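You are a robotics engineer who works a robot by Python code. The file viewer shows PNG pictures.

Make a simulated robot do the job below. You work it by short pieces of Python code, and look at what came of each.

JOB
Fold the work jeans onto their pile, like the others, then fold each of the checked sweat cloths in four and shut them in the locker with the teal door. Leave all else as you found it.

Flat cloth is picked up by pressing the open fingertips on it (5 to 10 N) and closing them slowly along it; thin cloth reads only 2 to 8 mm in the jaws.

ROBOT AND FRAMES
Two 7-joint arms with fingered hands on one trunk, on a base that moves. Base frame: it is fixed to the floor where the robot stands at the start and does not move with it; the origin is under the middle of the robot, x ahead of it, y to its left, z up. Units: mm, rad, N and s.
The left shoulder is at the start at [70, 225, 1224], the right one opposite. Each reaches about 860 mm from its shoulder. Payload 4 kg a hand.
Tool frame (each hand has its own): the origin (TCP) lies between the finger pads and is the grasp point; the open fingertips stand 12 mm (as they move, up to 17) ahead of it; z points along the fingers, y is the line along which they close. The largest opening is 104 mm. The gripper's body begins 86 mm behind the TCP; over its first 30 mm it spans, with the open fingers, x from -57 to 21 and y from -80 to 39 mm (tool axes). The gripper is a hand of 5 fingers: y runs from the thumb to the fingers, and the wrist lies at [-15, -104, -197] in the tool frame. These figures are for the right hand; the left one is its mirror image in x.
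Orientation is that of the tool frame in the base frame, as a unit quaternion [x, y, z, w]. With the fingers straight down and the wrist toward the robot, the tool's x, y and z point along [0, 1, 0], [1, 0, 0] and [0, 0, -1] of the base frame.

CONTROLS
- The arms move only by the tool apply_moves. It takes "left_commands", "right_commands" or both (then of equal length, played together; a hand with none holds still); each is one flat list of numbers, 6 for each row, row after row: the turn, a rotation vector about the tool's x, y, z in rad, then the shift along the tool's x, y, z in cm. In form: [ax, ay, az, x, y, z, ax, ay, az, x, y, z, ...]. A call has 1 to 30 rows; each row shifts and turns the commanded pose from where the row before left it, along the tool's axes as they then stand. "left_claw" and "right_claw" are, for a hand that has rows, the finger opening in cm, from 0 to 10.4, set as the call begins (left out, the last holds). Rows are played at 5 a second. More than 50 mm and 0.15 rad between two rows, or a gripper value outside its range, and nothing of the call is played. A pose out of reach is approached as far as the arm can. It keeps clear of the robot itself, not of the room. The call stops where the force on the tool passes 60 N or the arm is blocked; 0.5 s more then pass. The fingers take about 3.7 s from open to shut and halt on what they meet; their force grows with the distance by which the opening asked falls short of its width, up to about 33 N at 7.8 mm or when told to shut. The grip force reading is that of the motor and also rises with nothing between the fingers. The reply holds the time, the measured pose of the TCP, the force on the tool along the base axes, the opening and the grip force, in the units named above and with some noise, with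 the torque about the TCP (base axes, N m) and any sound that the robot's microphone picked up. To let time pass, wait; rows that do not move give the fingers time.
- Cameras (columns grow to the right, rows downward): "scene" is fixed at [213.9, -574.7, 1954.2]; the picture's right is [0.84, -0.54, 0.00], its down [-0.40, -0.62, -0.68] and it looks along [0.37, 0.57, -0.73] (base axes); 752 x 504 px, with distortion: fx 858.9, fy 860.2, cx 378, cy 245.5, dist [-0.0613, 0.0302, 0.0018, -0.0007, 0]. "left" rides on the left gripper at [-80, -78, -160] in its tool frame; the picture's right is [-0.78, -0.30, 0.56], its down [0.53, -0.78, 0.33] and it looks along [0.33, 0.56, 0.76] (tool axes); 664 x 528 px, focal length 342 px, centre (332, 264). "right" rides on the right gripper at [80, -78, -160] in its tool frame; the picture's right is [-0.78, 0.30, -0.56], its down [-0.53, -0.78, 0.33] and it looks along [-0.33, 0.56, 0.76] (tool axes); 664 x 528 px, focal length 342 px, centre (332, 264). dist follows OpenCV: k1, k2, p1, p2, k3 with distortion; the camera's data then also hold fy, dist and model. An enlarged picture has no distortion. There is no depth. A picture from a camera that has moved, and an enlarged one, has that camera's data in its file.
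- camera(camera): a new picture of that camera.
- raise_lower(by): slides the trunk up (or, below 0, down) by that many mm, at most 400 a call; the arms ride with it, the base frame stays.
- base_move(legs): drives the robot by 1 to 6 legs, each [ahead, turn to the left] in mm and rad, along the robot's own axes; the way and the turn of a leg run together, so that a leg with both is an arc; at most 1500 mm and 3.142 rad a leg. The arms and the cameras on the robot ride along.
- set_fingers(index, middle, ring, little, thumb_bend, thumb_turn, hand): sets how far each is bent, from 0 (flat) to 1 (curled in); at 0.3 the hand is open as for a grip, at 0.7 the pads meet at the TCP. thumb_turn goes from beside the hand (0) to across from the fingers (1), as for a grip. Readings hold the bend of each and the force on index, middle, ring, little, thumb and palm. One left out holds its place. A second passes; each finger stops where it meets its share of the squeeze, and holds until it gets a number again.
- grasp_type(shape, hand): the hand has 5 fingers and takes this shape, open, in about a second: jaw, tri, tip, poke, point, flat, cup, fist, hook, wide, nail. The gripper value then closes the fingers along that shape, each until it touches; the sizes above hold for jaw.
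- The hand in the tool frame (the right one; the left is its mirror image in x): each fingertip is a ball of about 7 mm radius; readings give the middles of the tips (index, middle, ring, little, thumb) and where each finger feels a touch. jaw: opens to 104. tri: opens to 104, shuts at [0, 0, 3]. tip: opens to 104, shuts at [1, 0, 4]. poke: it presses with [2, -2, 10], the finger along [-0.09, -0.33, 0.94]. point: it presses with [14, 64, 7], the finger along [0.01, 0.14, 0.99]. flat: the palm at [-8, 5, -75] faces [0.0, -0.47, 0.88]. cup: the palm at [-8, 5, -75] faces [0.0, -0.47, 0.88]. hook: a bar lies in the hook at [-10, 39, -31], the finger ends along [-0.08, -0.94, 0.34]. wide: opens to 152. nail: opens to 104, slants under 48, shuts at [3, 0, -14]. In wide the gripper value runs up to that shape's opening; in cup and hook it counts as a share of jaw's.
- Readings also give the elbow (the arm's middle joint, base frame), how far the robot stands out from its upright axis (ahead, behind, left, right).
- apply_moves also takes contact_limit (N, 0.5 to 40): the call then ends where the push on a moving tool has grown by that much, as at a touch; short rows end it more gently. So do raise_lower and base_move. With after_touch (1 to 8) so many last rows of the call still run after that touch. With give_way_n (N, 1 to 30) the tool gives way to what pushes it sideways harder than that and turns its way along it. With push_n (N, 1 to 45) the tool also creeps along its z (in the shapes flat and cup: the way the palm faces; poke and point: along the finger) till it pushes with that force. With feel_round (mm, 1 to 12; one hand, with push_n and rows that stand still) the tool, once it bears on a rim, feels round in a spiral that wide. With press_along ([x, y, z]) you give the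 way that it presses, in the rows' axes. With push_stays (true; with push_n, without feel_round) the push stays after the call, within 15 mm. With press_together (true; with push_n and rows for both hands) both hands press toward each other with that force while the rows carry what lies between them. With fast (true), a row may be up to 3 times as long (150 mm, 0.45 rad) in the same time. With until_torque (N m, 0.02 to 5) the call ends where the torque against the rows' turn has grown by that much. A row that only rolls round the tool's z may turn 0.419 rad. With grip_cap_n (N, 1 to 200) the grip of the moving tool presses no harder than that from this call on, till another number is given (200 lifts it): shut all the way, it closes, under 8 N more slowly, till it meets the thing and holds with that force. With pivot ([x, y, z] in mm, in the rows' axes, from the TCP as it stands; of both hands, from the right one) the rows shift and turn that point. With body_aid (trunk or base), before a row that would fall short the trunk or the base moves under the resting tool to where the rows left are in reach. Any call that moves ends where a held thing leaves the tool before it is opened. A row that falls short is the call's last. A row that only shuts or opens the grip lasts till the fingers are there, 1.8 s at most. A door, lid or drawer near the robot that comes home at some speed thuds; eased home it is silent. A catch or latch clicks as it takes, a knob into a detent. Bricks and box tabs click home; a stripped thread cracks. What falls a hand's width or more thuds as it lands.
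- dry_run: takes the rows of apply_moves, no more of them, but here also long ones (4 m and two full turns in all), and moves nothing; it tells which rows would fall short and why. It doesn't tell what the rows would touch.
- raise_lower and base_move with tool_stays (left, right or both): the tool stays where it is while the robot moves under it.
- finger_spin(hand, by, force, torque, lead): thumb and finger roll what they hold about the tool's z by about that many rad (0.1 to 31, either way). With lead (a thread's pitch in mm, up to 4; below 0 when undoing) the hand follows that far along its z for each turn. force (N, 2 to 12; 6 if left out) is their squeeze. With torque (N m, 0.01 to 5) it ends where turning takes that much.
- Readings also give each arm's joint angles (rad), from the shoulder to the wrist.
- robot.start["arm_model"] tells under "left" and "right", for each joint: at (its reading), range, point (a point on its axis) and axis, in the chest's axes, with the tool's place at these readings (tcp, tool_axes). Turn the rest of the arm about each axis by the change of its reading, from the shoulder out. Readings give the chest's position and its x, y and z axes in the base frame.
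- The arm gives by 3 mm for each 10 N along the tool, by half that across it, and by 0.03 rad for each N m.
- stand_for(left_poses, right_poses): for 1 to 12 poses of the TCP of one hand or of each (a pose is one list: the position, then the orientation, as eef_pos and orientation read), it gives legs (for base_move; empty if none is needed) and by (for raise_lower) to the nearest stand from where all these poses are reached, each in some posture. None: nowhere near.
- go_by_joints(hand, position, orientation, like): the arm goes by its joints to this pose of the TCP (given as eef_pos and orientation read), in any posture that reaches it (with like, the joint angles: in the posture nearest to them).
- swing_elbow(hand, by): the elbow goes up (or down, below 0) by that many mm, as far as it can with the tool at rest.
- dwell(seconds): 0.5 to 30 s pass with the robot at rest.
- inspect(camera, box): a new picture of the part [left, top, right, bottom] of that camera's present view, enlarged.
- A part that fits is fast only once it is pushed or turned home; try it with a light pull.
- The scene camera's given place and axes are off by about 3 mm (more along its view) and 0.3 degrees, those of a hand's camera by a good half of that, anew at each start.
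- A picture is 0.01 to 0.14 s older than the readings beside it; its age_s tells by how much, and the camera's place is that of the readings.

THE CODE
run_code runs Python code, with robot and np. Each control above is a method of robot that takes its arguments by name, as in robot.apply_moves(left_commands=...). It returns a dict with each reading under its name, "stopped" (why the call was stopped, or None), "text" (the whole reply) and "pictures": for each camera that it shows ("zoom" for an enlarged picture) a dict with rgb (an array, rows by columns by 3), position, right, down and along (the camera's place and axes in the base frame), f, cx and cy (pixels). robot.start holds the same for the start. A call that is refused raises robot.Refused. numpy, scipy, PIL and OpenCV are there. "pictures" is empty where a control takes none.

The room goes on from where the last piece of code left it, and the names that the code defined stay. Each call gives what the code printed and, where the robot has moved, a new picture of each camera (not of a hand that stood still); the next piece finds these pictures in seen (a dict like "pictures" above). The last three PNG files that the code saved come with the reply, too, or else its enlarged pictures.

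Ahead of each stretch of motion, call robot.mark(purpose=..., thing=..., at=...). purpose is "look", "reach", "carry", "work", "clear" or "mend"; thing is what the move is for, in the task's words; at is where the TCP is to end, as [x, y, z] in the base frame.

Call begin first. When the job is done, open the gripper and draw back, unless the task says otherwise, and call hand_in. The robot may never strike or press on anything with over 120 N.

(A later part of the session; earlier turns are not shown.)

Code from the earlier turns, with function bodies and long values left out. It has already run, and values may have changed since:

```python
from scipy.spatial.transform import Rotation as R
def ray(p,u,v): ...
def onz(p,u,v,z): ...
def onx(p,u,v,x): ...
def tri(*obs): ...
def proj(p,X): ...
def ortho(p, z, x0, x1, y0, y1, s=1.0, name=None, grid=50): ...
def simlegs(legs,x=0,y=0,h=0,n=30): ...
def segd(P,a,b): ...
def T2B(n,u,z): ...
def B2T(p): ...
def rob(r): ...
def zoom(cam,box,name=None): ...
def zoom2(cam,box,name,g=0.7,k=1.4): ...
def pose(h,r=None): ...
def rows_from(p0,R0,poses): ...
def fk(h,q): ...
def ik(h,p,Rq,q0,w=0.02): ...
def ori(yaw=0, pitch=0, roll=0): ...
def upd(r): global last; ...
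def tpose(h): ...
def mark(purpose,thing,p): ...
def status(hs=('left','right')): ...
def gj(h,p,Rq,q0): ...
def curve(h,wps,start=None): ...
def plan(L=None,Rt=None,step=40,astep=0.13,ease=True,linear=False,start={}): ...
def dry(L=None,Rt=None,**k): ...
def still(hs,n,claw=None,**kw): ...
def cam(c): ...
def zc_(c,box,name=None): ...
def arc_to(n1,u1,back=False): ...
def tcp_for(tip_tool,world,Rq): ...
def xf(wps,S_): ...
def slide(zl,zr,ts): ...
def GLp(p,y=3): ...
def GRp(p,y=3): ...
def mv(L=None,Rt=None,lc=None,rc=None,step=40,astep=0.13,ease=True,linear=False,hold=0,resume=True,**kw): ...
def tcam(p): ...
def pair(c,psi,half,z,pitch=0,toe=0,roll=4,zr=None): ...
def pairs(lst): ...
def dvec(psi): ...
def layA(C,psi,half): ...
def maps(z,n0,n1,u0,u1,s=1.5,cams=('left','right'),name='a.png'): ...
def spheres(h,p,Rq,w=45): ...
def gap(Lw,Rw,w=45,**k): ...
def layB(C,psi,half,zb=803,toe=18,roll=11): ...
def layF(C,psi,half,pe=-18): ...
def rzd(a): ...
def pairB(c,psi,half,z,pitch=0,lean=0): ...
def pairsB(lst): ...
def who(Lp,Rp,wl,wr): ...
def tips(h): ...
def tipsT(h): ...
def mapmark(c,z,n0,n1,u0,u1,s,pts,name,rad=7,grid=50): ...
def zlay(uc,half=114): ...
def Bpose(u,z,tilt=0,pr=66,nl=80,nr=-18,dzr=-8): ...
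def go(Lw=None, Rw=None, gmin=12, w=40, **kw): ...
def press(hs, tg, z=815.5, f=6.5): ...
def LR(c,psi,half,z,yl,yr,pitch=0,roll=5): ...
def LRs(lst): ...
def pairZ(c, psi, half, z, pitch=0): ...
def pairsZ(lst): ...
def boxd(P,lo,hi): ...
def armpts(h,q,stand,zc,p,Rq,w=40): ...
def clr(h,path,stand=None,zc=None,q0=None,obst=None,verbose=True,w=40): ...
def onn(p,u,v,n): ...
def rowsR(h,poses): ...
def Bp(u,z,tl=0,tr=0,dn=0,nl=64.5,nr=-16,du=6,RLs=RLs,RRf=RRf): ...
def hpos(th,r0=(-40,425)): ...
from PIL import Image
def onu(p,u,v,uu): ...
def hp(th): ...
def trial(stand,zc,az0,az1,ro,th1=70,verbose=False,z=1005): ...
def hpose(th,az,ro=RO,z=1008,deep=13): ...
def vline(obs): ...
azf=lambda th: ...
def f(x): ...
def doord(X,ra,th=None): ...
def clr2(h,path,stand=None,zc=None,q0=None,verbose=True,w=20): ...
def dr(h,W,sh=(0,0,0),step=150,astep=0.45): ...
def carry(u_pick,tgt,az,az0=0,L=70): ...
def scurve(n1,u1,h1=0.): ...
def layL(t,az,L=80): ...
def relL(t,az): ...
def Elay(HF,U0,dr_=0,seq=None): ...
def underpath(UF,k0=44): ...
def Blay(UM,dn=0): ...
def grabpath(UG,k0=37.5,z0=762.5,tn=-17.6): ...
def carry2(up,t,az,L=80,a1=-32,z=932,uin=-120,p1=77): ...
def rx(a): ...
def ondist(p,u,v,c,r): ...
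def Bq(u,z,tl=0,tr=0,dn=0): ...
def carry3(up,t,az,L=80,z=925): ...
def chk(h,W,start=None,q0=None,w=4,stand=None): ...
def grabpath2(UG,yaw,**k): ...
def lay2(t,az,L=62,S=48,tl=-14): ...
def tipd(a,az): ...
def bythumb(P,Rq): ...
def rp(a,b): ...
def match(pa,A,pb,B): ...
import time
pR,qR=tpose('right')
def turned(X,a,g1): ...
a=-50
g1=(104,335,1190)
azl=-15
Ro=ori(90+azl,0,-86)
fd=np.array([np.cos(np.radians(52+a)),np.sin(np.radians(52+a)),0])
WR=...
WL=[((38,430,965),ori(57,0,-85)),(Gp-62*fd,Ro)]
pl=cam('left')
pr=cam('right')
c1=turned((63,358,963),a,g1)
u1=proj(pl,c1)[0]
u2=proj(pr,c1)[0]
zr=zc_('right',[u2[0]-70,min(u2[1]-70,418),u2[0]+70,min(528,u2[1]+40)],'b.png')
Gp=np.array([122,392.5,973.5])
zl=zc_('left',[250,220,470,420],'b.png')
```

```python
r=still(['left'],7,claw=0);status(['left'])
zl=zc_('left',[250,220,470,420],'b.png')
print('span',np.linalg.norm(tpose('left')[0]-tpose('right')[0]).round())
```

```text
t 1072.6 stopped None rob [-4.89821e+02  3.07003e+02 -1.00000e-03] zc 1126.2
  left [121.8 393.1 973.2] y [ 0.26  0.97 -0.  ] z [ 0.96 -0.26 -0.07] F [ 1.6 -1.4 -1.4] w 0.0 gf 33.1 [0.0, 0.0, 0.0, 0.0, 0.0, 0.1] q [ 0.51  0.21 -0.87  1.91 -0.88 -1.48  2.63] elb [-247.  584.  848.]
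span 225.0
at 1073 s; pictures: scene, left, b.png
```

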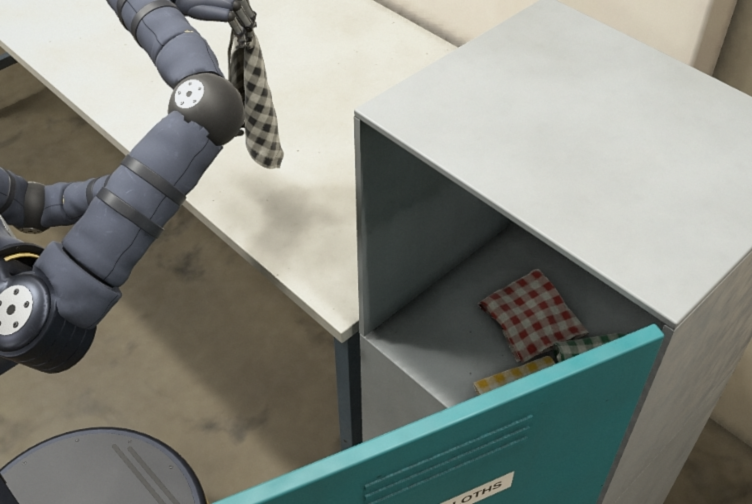

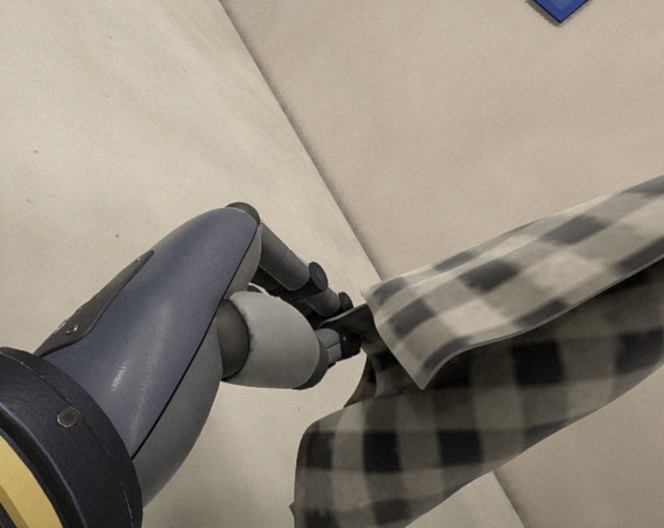

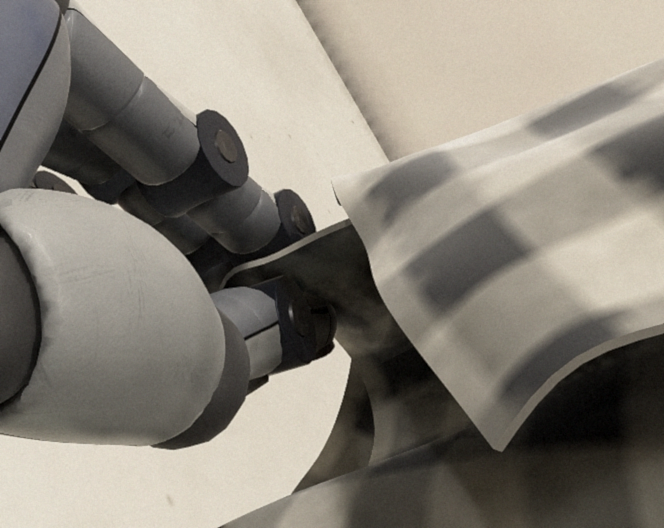

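```python
U0=305
WL=[((92,400,975),ori(70,0,-84)),((62,440,1005),ori(48,0,-66)),((45,450,1065),ori(22,0,-38)),((30,U0+116,1105),ori(-2,0,-12))]
WR=[((100,330,1186),R.from_euler('z',-44,degrees=True)*qR),((85,295,1170),R.from_euler('z',-28,degrees=True)*qR),((58,240,1138),ori(-8,16,14)),((30,U0-116,1105),ori(2,12,10))]
o=plan(WL,WR,step=25);print([round(np.linalg.norm(a[0]-b[0])) for a,b in zip(o['left'][1],o['right'][1])],gap(WL,WR,2))
chk('left',WL);chk('right',WR)
mark('work','black sweat cloth',(30,U0+116,1105))
r=go(WL,WR,step=22,astep=0.11,w=2);time.sleep(1);status()
zs=zc_('scene',[100,20,340,260],'a.png')
```

```text
[224, 222, 221, 221, 221, 220, 218, 217, 217, 220, 224, 227, 230, 231, 232, 232] 103
err 0.01 jlim 0.15 wall 339.0 floor 376.0 door 689.0 table 116.0
err 0.01 jlim 0.09 wall 91.0 floor 342.0 door 177.0 table 288.0
STOP stopped in row 19 (left hand): the force on the tool passed its limit at 112 N (the readings are from after the stop); the commanded pose is now the measured one
t 1077.8 stopped stopped in row 19 (left hand): the force on the tool passed its limit at 112 N (the readings are from after the stop); the commanded pose is now the measured one rob [-4.89821e+02  3.07003e+02 -1.00000e-03] zc 1126.2
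  left [  28.8  420.4 1105. ] y [ 1.   -0.04 -0.  ] z [-0.01 -0.21 -0.98] F [ 0.4 -1.1  0.4] w 0.0 gf 32.8 [0.0, 0.0, 0.1, 0.1, 0.1, 0.1] q [ 1.45  0.65 -0.84  1.98  1.17 -1.79  1.13] elb [-145.  717. 1107.]
  right [  29.9  188.7 1105.3] y [0.98 0.03 0.2 ] z [ 0.2   0.18 -0.96] F [-0.6  1.2 -0.7] w 0.0 gf 33.1 [0.0, 0.0, 0.0, 0.0, 0.0, 0.0] q [ 1.91  0.85 -1.46  2.13  1.19 -1.35  1.35] elb [-201. -155. 1206.]
at 1079 s; hardest force stop 112 N; pictures: scene, right, left, a.png
```

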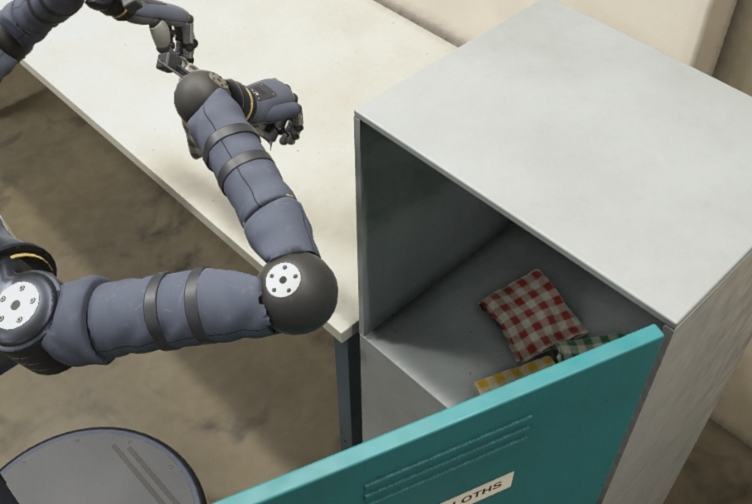

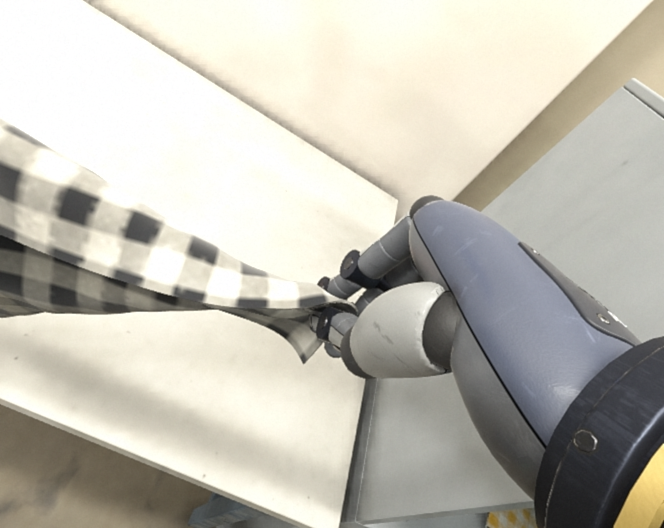

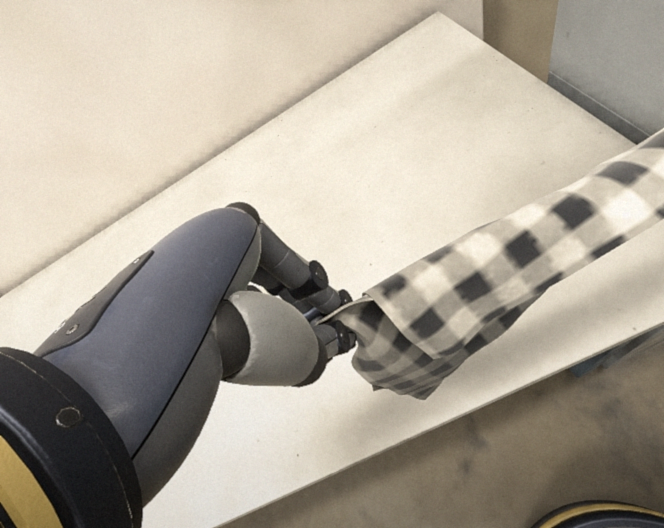

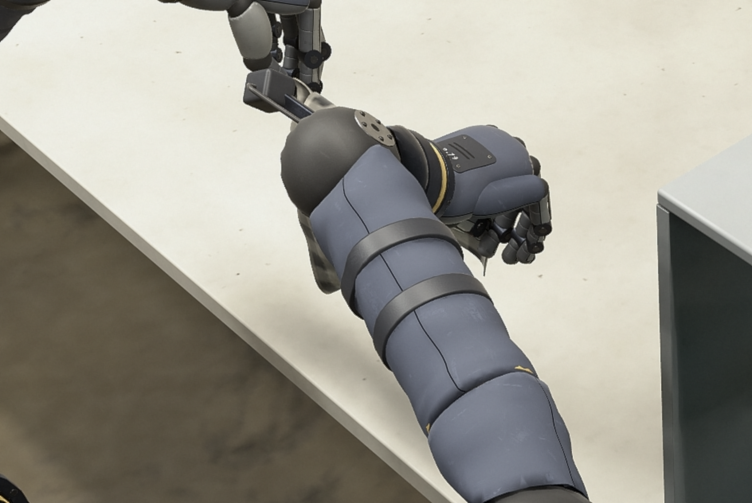

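```python
print(r['text'][:1500])
zl=zc_('left',[300,120,664,420],'a.png');zr=zc_('right',[0,110,380,410],'b.png');zs=zc_('scene',[130,20,320,190],'c.png')
```

```text
time_s: 1077.8
left_eef_pos: [589.1, 608.2, 1105.0]
left_orientation: [0.648, 0.755, -0.068, 0.079]
left_wrist_force: [0.6, -1.0, 0.4]
left_wrist_torque: [-0.03, 0.02, 0.16]
left_grip_width: 0.0
left_finger_force: 32.8
left_shape: jaw
left_bend: [0.7, 0.71, 0.72, 0.72, 0.7, 1.0]
left_finger forces: [0.0, 0.0, 0.1, 0.1, 0.1, 0.1]
left_fingertips: [[-6.8, 2.6, 3.5], [10.1, 2.0, 4.7], [28.1, 0.4, 1.4], [42.8, 1.7, -11.4], [2.0, -3.5, 1.6]]
left_joint angles: [1.452, 0.649, -0.843, 1.976, 1.173, -1.789, 1.131]
left_elbow: [362.0, 866.0, 1107.0]
right_eef_pos: [634.4, 380.9, 1105.3]
right_orientation: [0.61, 0.781, 0.135, -0.005]
right_wrist_force: [-0.8, 1.1, -0.7]
right_wrist_torque: [-0.04, 0.04, -0.2]
right_grip_width: 0.0
right_finger_force: 33.1
right_shape: jaw
right_bend: [0.63, 0.74, 0.72, 0.72, 0.75, 1.0]
right_finger forces: [0.0, 0.0, 0.0, 0.0, 0.0, 0.0]
right_fingertips: [[8.0, 8.8, 5.8], [-10.2, -7.8, 0.8], [-28.7, 0.0, 1.7], [-43.0, 1.0, -12.1], [1.5, 1.6, -0.1]]
right_joint angles: [1.911, 0.85, -1.456, 2.129, 1.19, -1.353, 1.347]
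right_elbow: [473.0, -1.0, 1206.0]
left joints allow a turn about the tool's z of: [3.491, -2.618]
right joints allow a turn about the tool's z of: [2.443, -3.84]
trunk travel left (down, up): [-621.0, 319.0]
robot x, y, heading: [101.6, 397.9, 0.191]
stands out: [560.0, 270.0, 490.0, 530.0]
chest position: [103.8, 396.7, 1126.2]
chest axes: [[0.9823, 0.1873, -0.0002], [-0.1873, 0.9823, 0.0], [0.0002, 0.0, 1.0]]
stops so far: 1, the harde
at 1084 s; pictures: a.png, b.png, c.png
```

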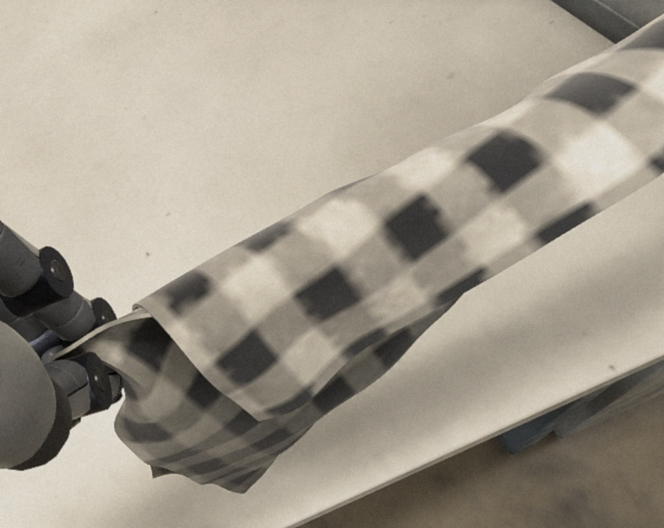

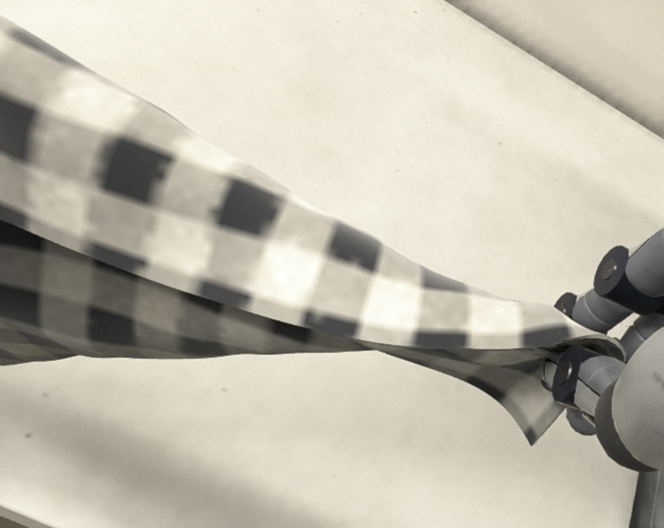

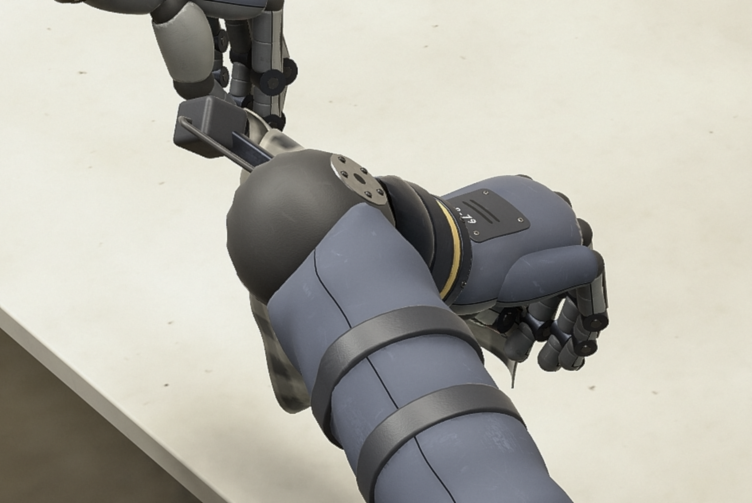

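```python
WL=[((29,409,1108),ori(-2,0,-12)),((36,395,1175),ori(-2,6,-10)),((42,362,1236),ori(-2,12,-6))]
WR=[((30,200,1102),ori(2,12,12)),((36,225,1068),ori(2,6,24)),((42,270,1054),ori(2,0,36))]
o=plan(WL,WR,step=15);print([round(np.linalg.norm(a[0]-b[0])) for a,b in zip(o['left'][1],o['right'][1])],gap(WL,WR,2))
chk('left',WL);chk('right',WR)
mark('mend','black sweat cloth',(42,362,1236))
r=go(WL,WR,step=16,astep=0.1,w=2);time.sleep(1);status()
zs=zc_('scene',[100,0,340,240],'a.png')
```

```text
[219, 200, 195, 195, 198, 200, 201, 201, 201, 202, 203, 204] 86
err 0.0 jlim 0.11 wall 331.0 floor 512.0 door 690.0 table 277.0
err 0.0 jlim 0.38 wall 81.0 floor 322.0 door 175.0 table 227.0
t 1086.8 stopped None rob [-4.89821e+02  3.07003e+02 -1.00000e-03] zc 1126.0
  left [  42.1  362.1 1235.4] y [ 0.98 -0.03  0.2 ] z [ 0.2  -0.11 -0.97] F [ 2.2  0.6 -1.3] w 0.0 gf 33.2 [0.1, 0.0, 0.1, 0.1, 0.1, 0.0] q [ 1.9   0.46 -1.06  1.74  1.19 -1.78  1.16] elb [-133.  659. 1234.]
  right [  42.2  270.5 1054. ] y [1.   0.03 0.  ] z [-0.02  0.59 -0.81] F [-0.4  1.1 -1.9] w 0.0 gf 33.5 [0.1, 0.1, 0.0, 0.1, 0.1, 0.1] q [ 1.65  0.8  -1.41  2.02  1.23 -1.01  1.52] elb [-177. -143. 1149.]
at 1088 s; pictures: scene, right, left, a.png
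```

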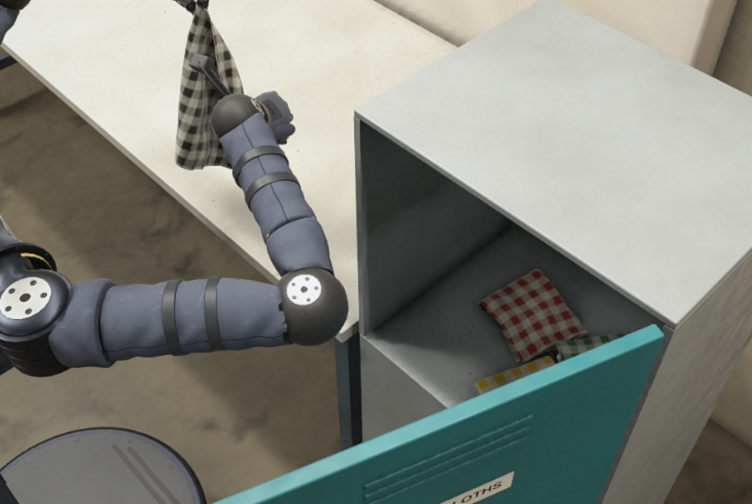

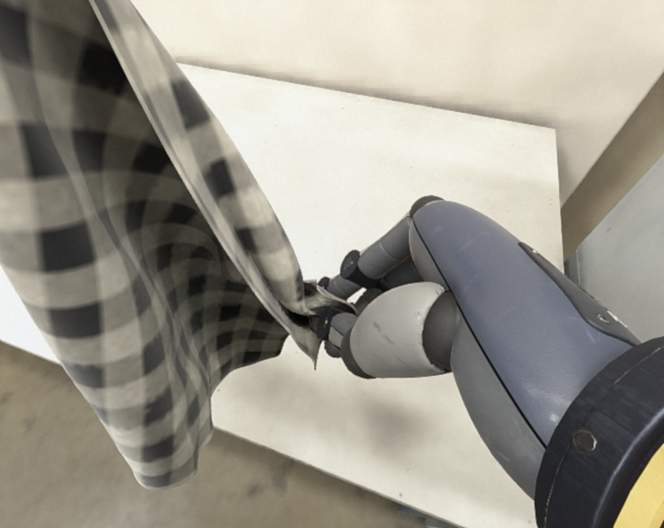

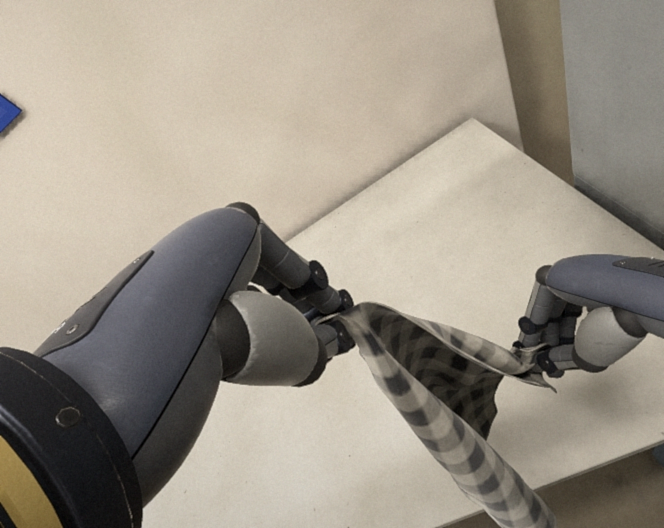

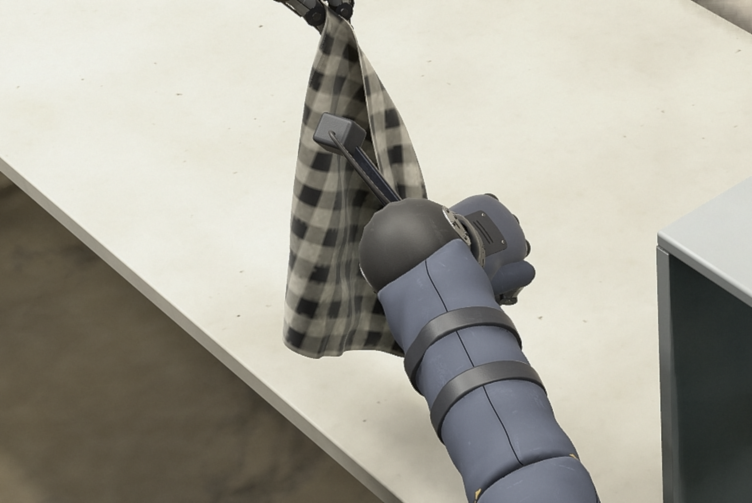

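```python
WL=[((25,392,1180),ori(-3,4,-8)),((-10,U0+107,1105),ori(-5,-6,-6)),((-48,U0+107,1078),ori(-6,-10,-5))]
WR=[((25,232,1064),ori(3,-2,24)),((-10,U0-104,1080),ori(5,-6,10)),((-48,U0-107,1078),ori(6,-10,6))]
o=plan(WL,WR,step=15);print([round(np.linalg.norm(a[0]-b[0])) for a,b in zip(o['left'][1],o['right'][1])],gap(WL,WR,2))
chk('left',WL);chk('right',WR)
mark('work','black sweat cloth',(-48,U0+107,1078))
r=go(WL,WR,step=18,astep=0.1,w=2);time.sleep(1);status()
zs=zc_('scene',[90,40,330,300],'a.png')
```

```text
[201, 199, 198, 197, 198, 198, 200, 203, 207, 210, 212, 213, 213, 214, 214] 49
err 0.0 jlim 0.19 wall 336.0 floor 499.0 door 697.0 table 263.0
err 0.0 jlim 0.42 wall 81.0 floor 320.0 door 188.0 table 230.0
t 1091.3 stopped None rob [-4.89821e+02  3.07003e+02 -1.00000e-03] zc 1127.0
  left [ -46.8  413.2 1078. ] y [ 0.98 -0.1  -0.17] z [-0.17 -0.06 -0.98] F [2.4 0.8 1.9] w 0.0 gf 32.8 [0.0, 0.0, 0.0, 0.1, 0.0, 0.0] q [ 1.67  0.72 -1.12  2.1   1.46 -1.77  1.27] elb [-158.  732. 1162.]
  right [ -48.4  197.6 1078.1] y [ 0.98  0.11 -0.18] z [-0.19  0.09 -0.98] F [-1.1  2.7 -0.7] w 0.0 gf 33.3 [0.0, 0.1, 0.0, 0.0, 0.0, 0.0] q [ 1.94  0.78 -1.43  2.1   1.58 -1.53  1.28] elb [-189. -139. 1219.]
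at 1092 s; pictures: scene, right, left, a.png
```

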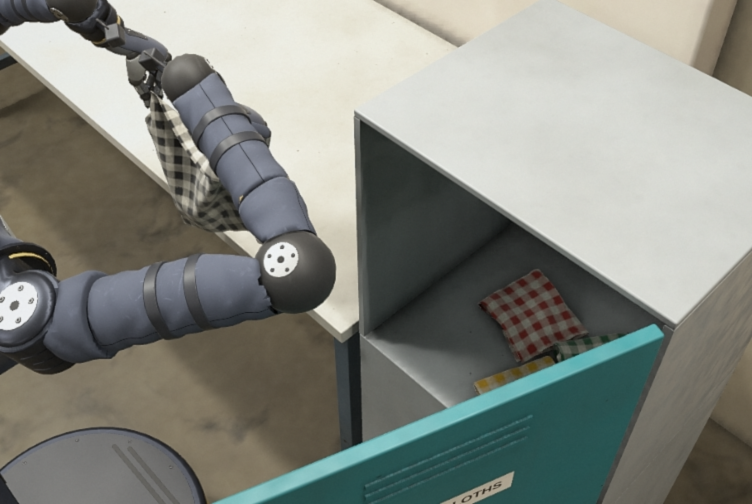

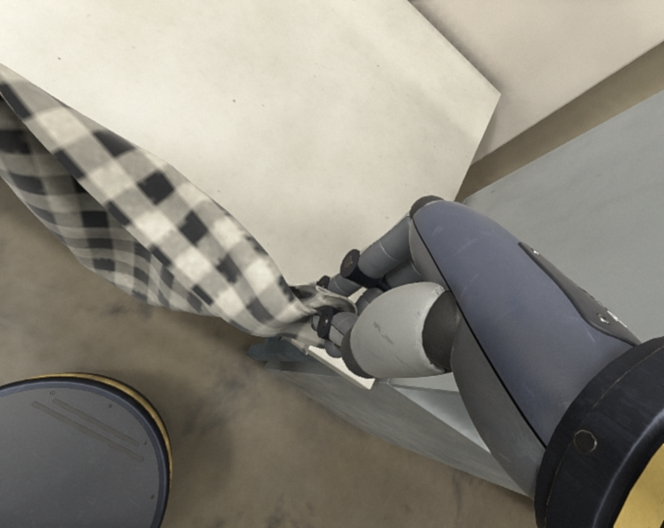

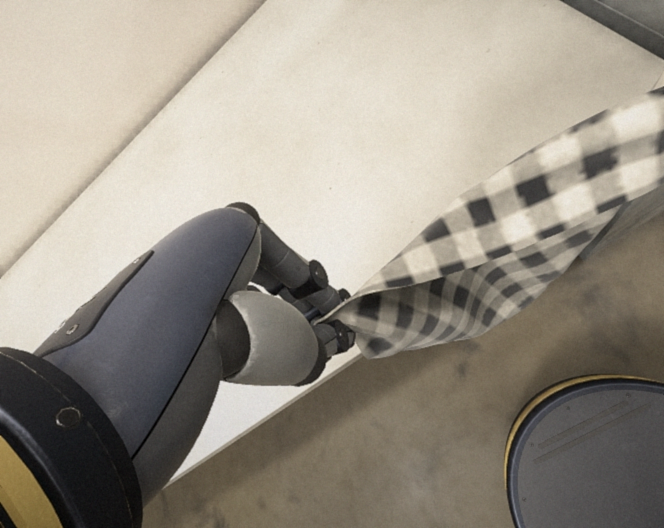

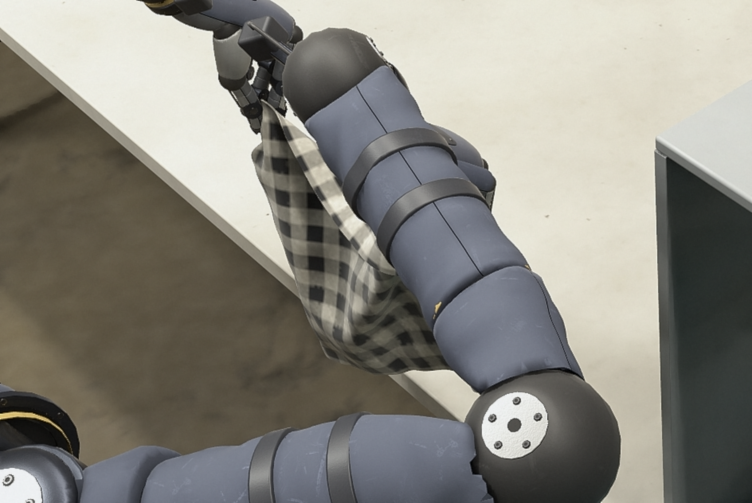

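```python
zl=zc_('left',[320,120,664,400],'a.png');zr=zc_('right',[40,160,360,400],'b.png');zs=zc_('scene',[135,80,275,250],'c.png')
```

```text
at 1094 s; pictures: a.png, b.png, c.png
```

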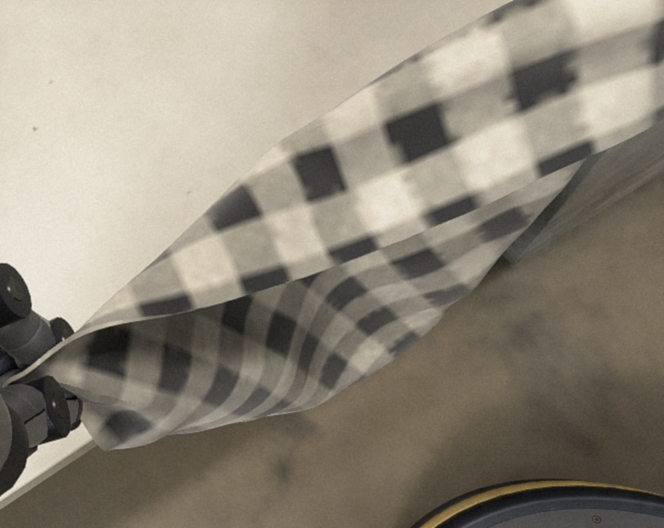

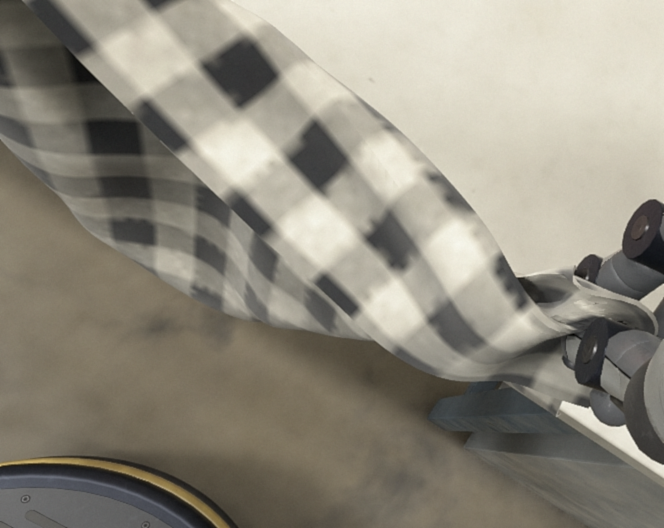

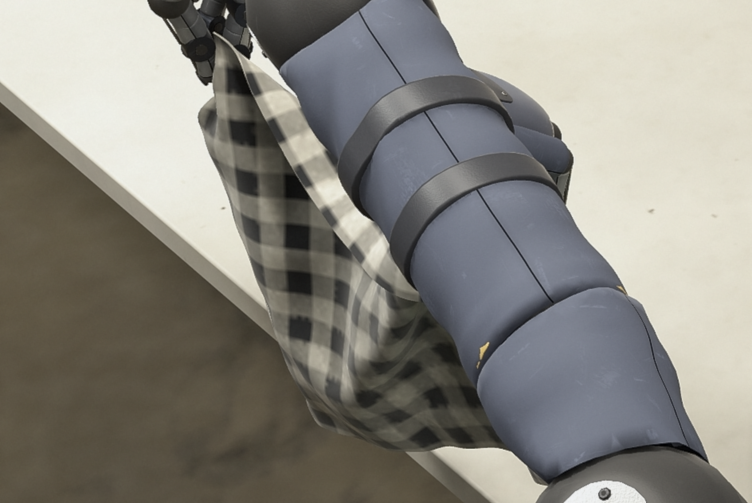

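```python
r=mv([((-50,U0+119,1070),ori(-6,-10,-5))],[((-50,U0-119,1070),ori(6,-10,6))],step=4,contact_limit=6);time.sleep(0.5);status()
zs=zc_('scene',[125,80,285,260],'a.png')
```

```text
t 1095.3 stopped None rob [-4.89821e+02  3.07003e+02 -1.00000e-03] zc 1127.0
  left [ -50.4  423.3 1069.6] y [ 0.98 -0.1  -0.17] z [-0.18 -0.07 -0.98] F [ 1.6 -1.8  0.9] w 0.0 gf 33.2 [0.0, 0.1, 0.1, 0.0, 0.1, 0.1] q [ 1.65  0.76 -1.11  2.13  1.46 -1.76  1.26] elb [-166.  743. 1155.]
  right [ -50.2  185.9 1070.3] y [ 0.98  0.1  -0.17] z [-0.18  0.09 -0.98] F [-1.2  2.5 -1. ] w 0.0 gf 32.5 [0.1, 0.0, 0.1, 0.1, 0.0, 0.0] q [ 1.92  0.82 -1.44  2.13  1.57 -1.53  1.28] elb [-196. -148. 1213.]
at 1096 s; pictures: scene, right, left, a.png
```

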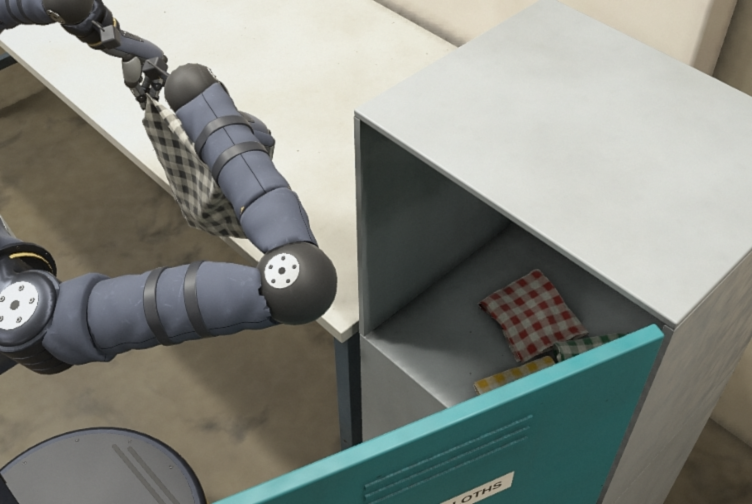

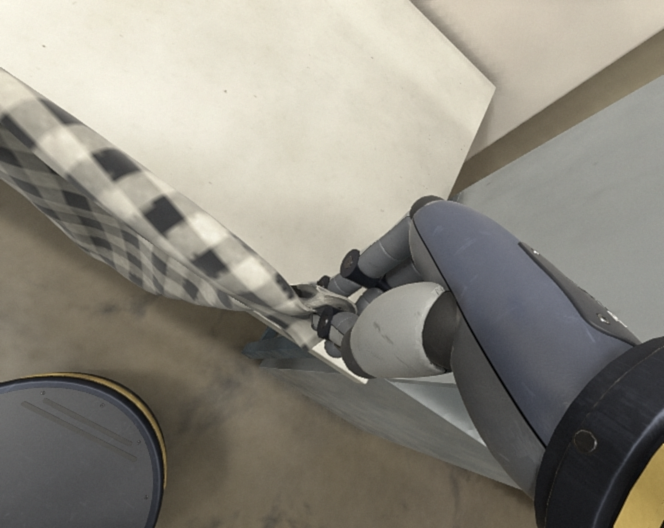

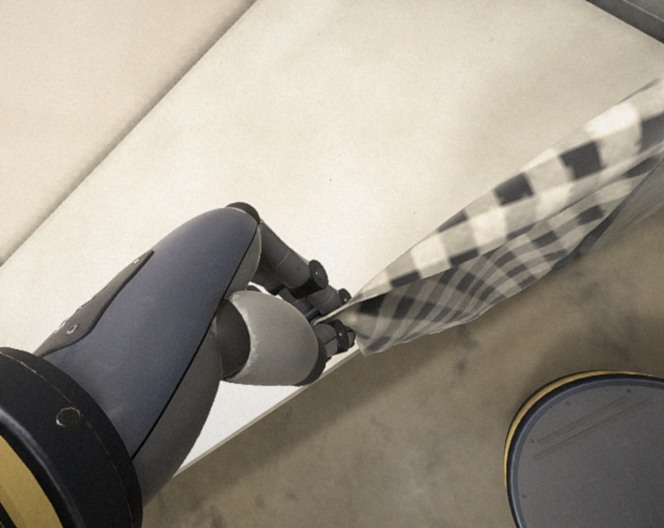

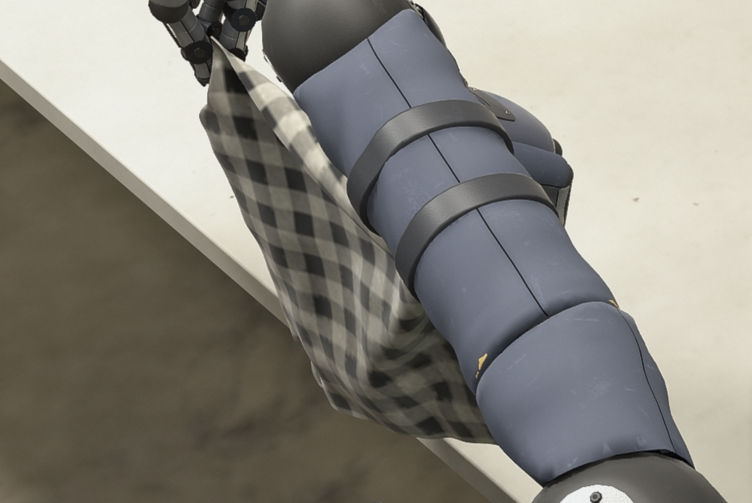

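```python
HF=117.5
WL=[((n,U0+HF,z),ori(-6,p,-5)) for n,z,p in ((-60,1020,-10),(-5,985,-11),(90,930,-12),(150,875,-12),(182,834,-12))]
WR=[((n,U0-HF,z),ori(6,p,5)) for n,z,p in ((-60,998,-10),(-12,962,-10),(68,912,-10),(127,866,-10),(157,836,-10))]
o=plan(WL,WR,step=20);print(max(round(np.linalg.norm(a[0]-b[0])) for a,b in zip(o['left'][1],o['right'][1])))
chk('left',WL);chk('right',WR)
mark('work','black sweat cloth',tuple(WL[-1][0]))
r=go(WL,WR,step=20,w=2);status()
maps(804,-80,230,130,480,s=1.9)
zs=zc_('scene',[150,100,360,320],'b.png')
```

```text
237
err 0.01 jlim 0.26 wall 356.0 floor 417.0 door 723.0 table 17.0
err 0.01 jlim 0.28 wall 16.0 floor 160.0 door 179.0 table 19.0
t 1100.4 stopped None rob [-4.89821e+02  3.07003e+02 -1.00000e-03] zc 1124.9
  left [180.7 422.4 833. ] y [ 0.97 -0.1  -0.21] z [-0.22 -0.07 -0.97] F [-0.3 -0.6  0.7] w 0.0 gf 33.0 [0.0, 0.0, 0.1, 0.1, 0.0, 0.0] q [ 1.3   0.44 -1.35  1.2   1.1  -1.19  0.7 ] elb [-121.  653. 1048.]
  right [157.6 188.1 836.2] y [ 0.98  0.1  -0.17] z [-0.18  0.07 -0.98] F [-2.2  1.1 -1.2] w 0.0 gf 32.8 [0.0, 0.1, 0.0, 0.1, 0.1, 0.1] q [ 1.48  0.52 -1.67  1.37  1.21 -1.03  0.89] elb [-125.  -68. 1096.]
at 1101 s; pictures: scene, right, left, a.png, b.png
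```

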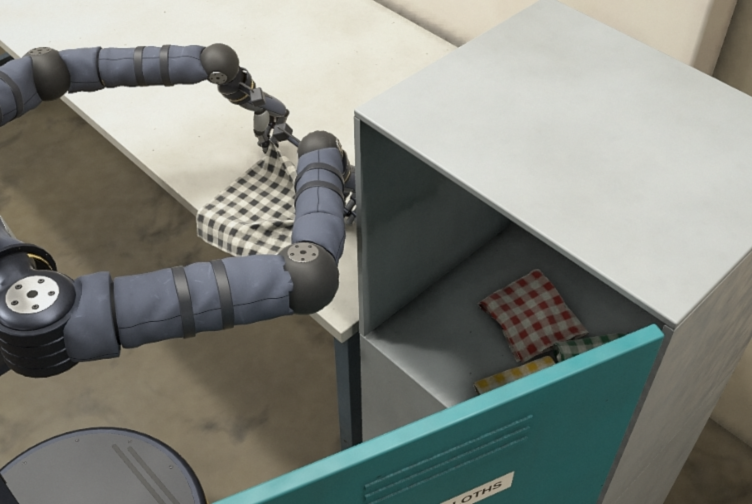

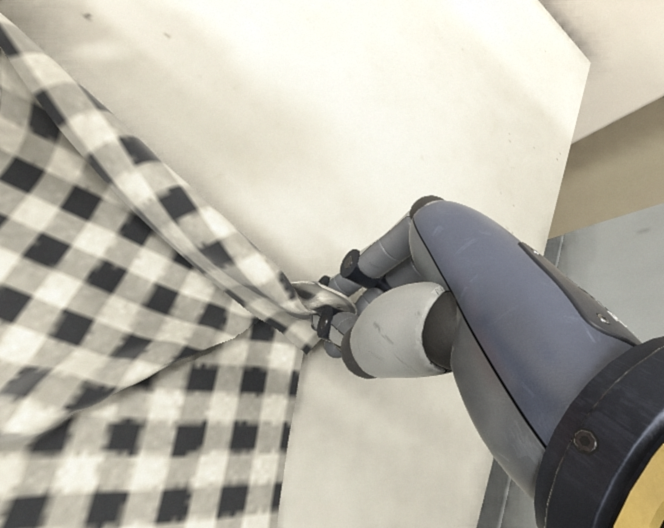

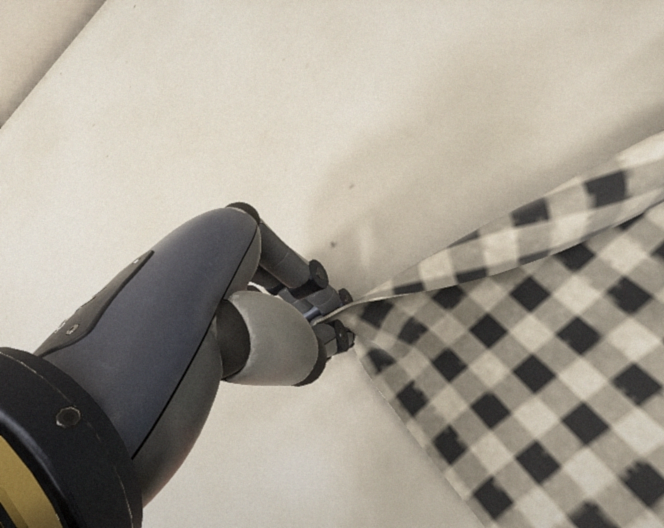

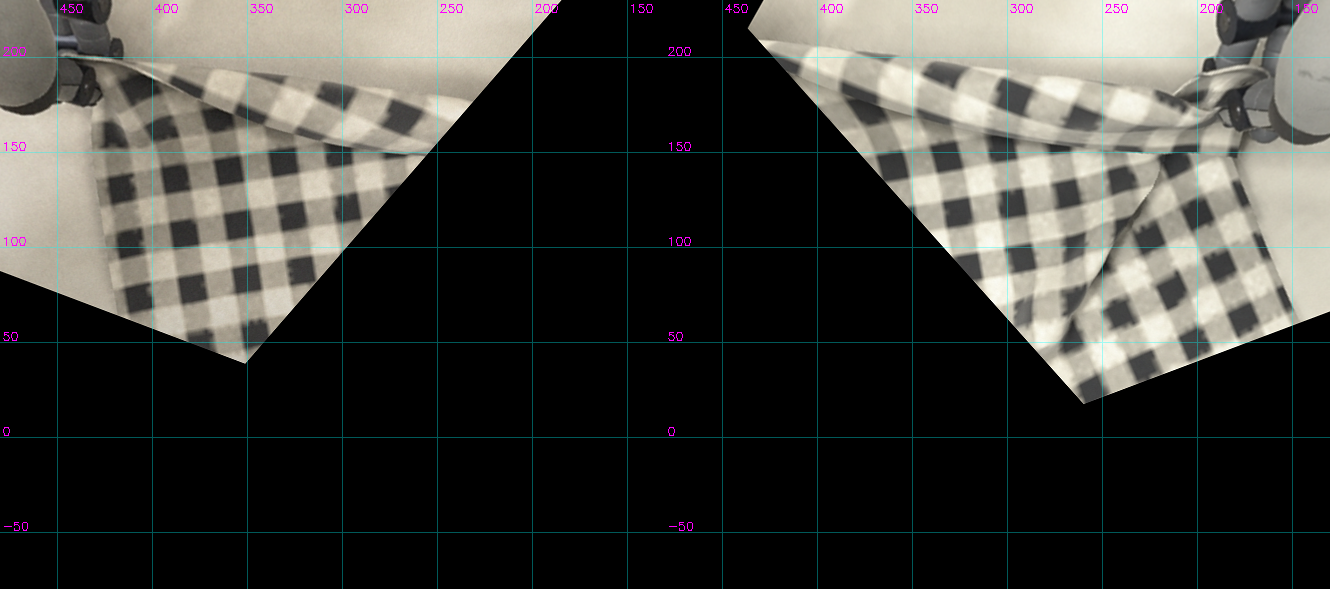

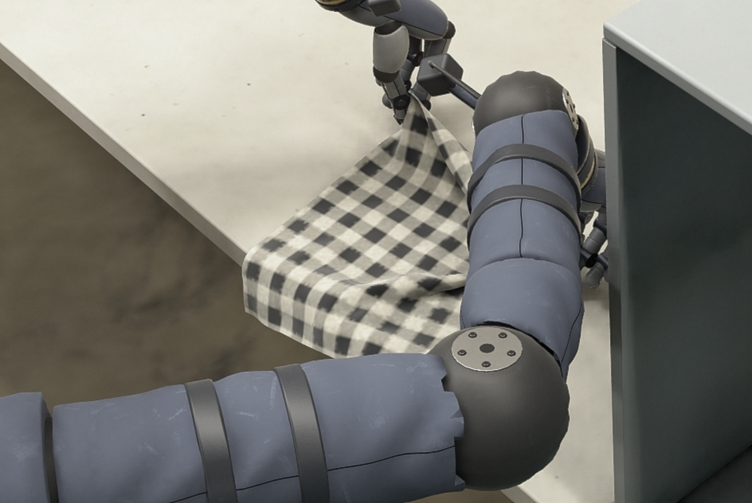

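```python
mark('reach','black sweat cloth',(75,190,813.5))
r=still(['left','right'],6,claw=42)
WL=[((178,426,856),ori(-6,-8,-5)),((135,420,885),ori(-4,-4,-4))];WR=[((152,184,858),ori(6,-7,5)),((108,188,888),ori(10,-3,4))]
chk('right',WR,w=42)
r=go(WL,WR,step=20,w=42);status()
maps(804,-80,230,110,470,s=1.85)
zs=zc_('scene',[170,110,360,300],'b.png')
```

```text
err 0.0 jlim 0.79 wall 15.0 floor 162.0 door 231.0 table 26.0
t 1104.6 stopped None rob [-4.89821e+02  3.07003e+02 -1.00000e-03] zc 1126.8
  left [134.6 419.8 885.4] y [ 1.   -0.07 -0.07] z [-0.07 -0.06 -1.  ] F [ 3.6 -0.6  0.3] w 42.7 gf 0.1 [0.0, 0.1, 0.0, 0.0, 0.0, 0.0] q [ 1.33  0.61 -1.35  1.62  0.95 -1.26  0.99] elb [-142.  702. 1064.]
  right [108.1 187.3 888. ] y [ 0.98  0.17 -0.05] z [-0.06  0.06 -1.  ] F [-0.7  0.2 -1.7] w 42.0 gf 0.1 [0.0, 0.0, 0.0, 0.1, 0.1, 0.0] q [ 1.58  0.68 -1.69  1.73  1.09 -1.05  1.05] elb [-152. -114. 1126.]
at 1105 s; pictures: scene, right, left, a.png, b.png
```

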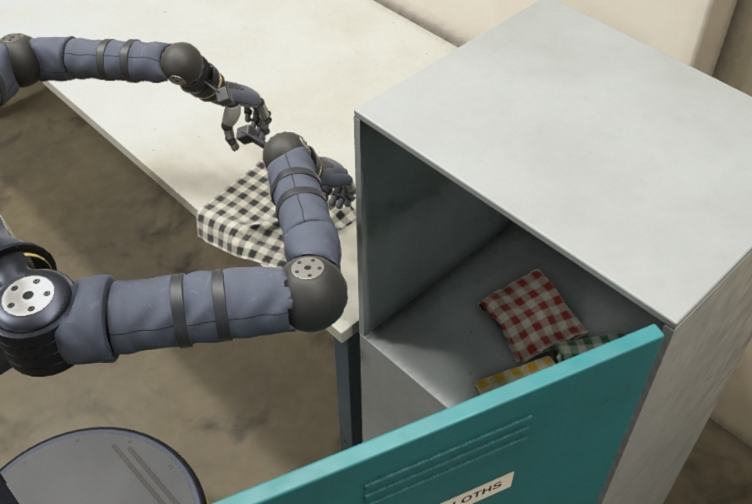

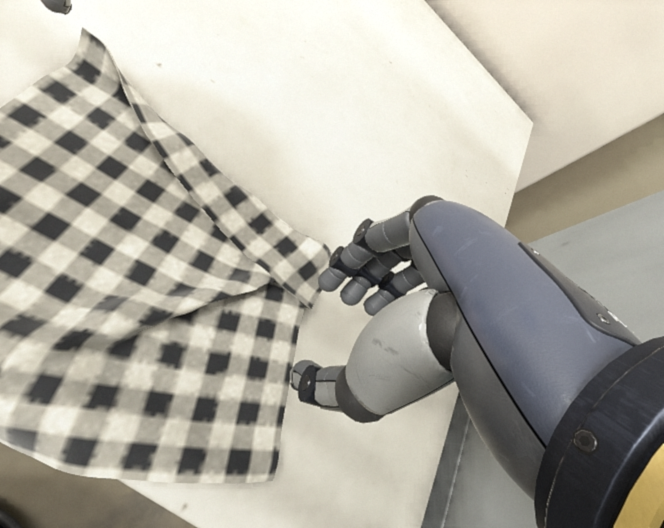

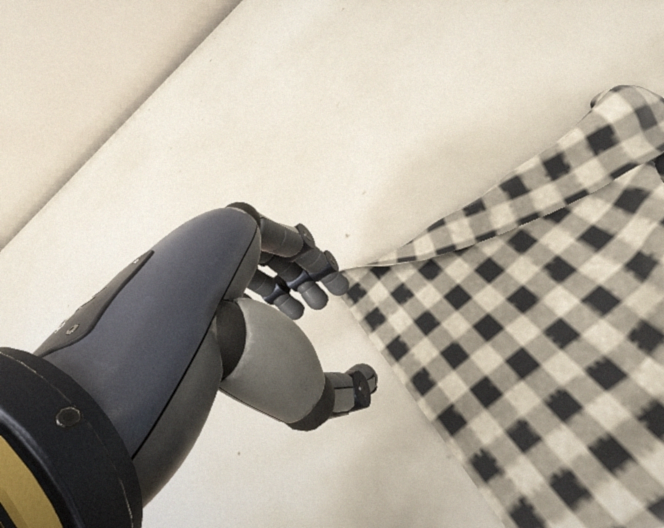

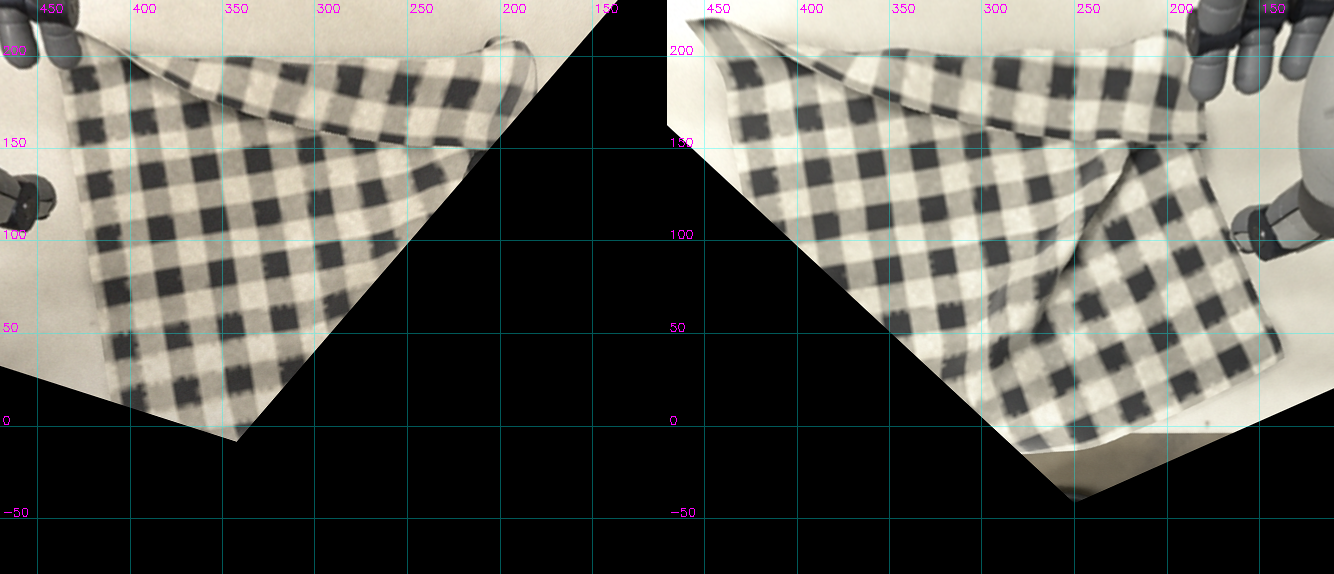

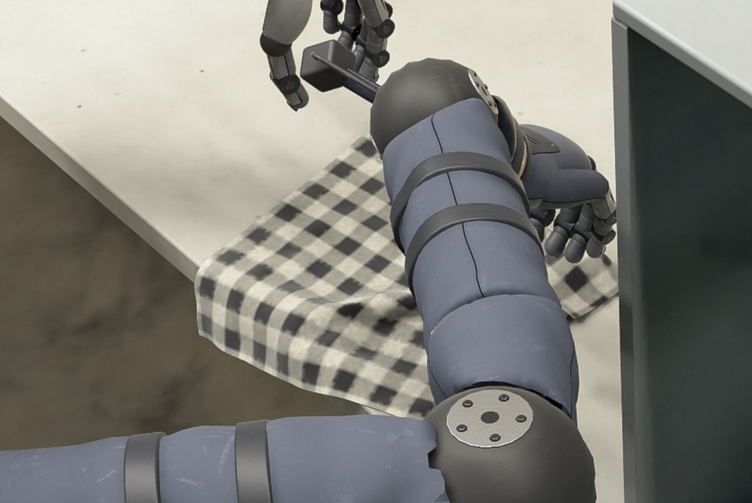

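```python
zr=zc_('right',[200,200,360,380],'a.png');zl=zc_('left',[540,70,664,210],'b.png')
Image.fromarray(ortho(zc_('right',[130,170,370,500]),805,20,230,120,290,4,grid=25)).save('c.png')
```

```text
at 1105 s; pictures: a.png, b.png, c.png
```

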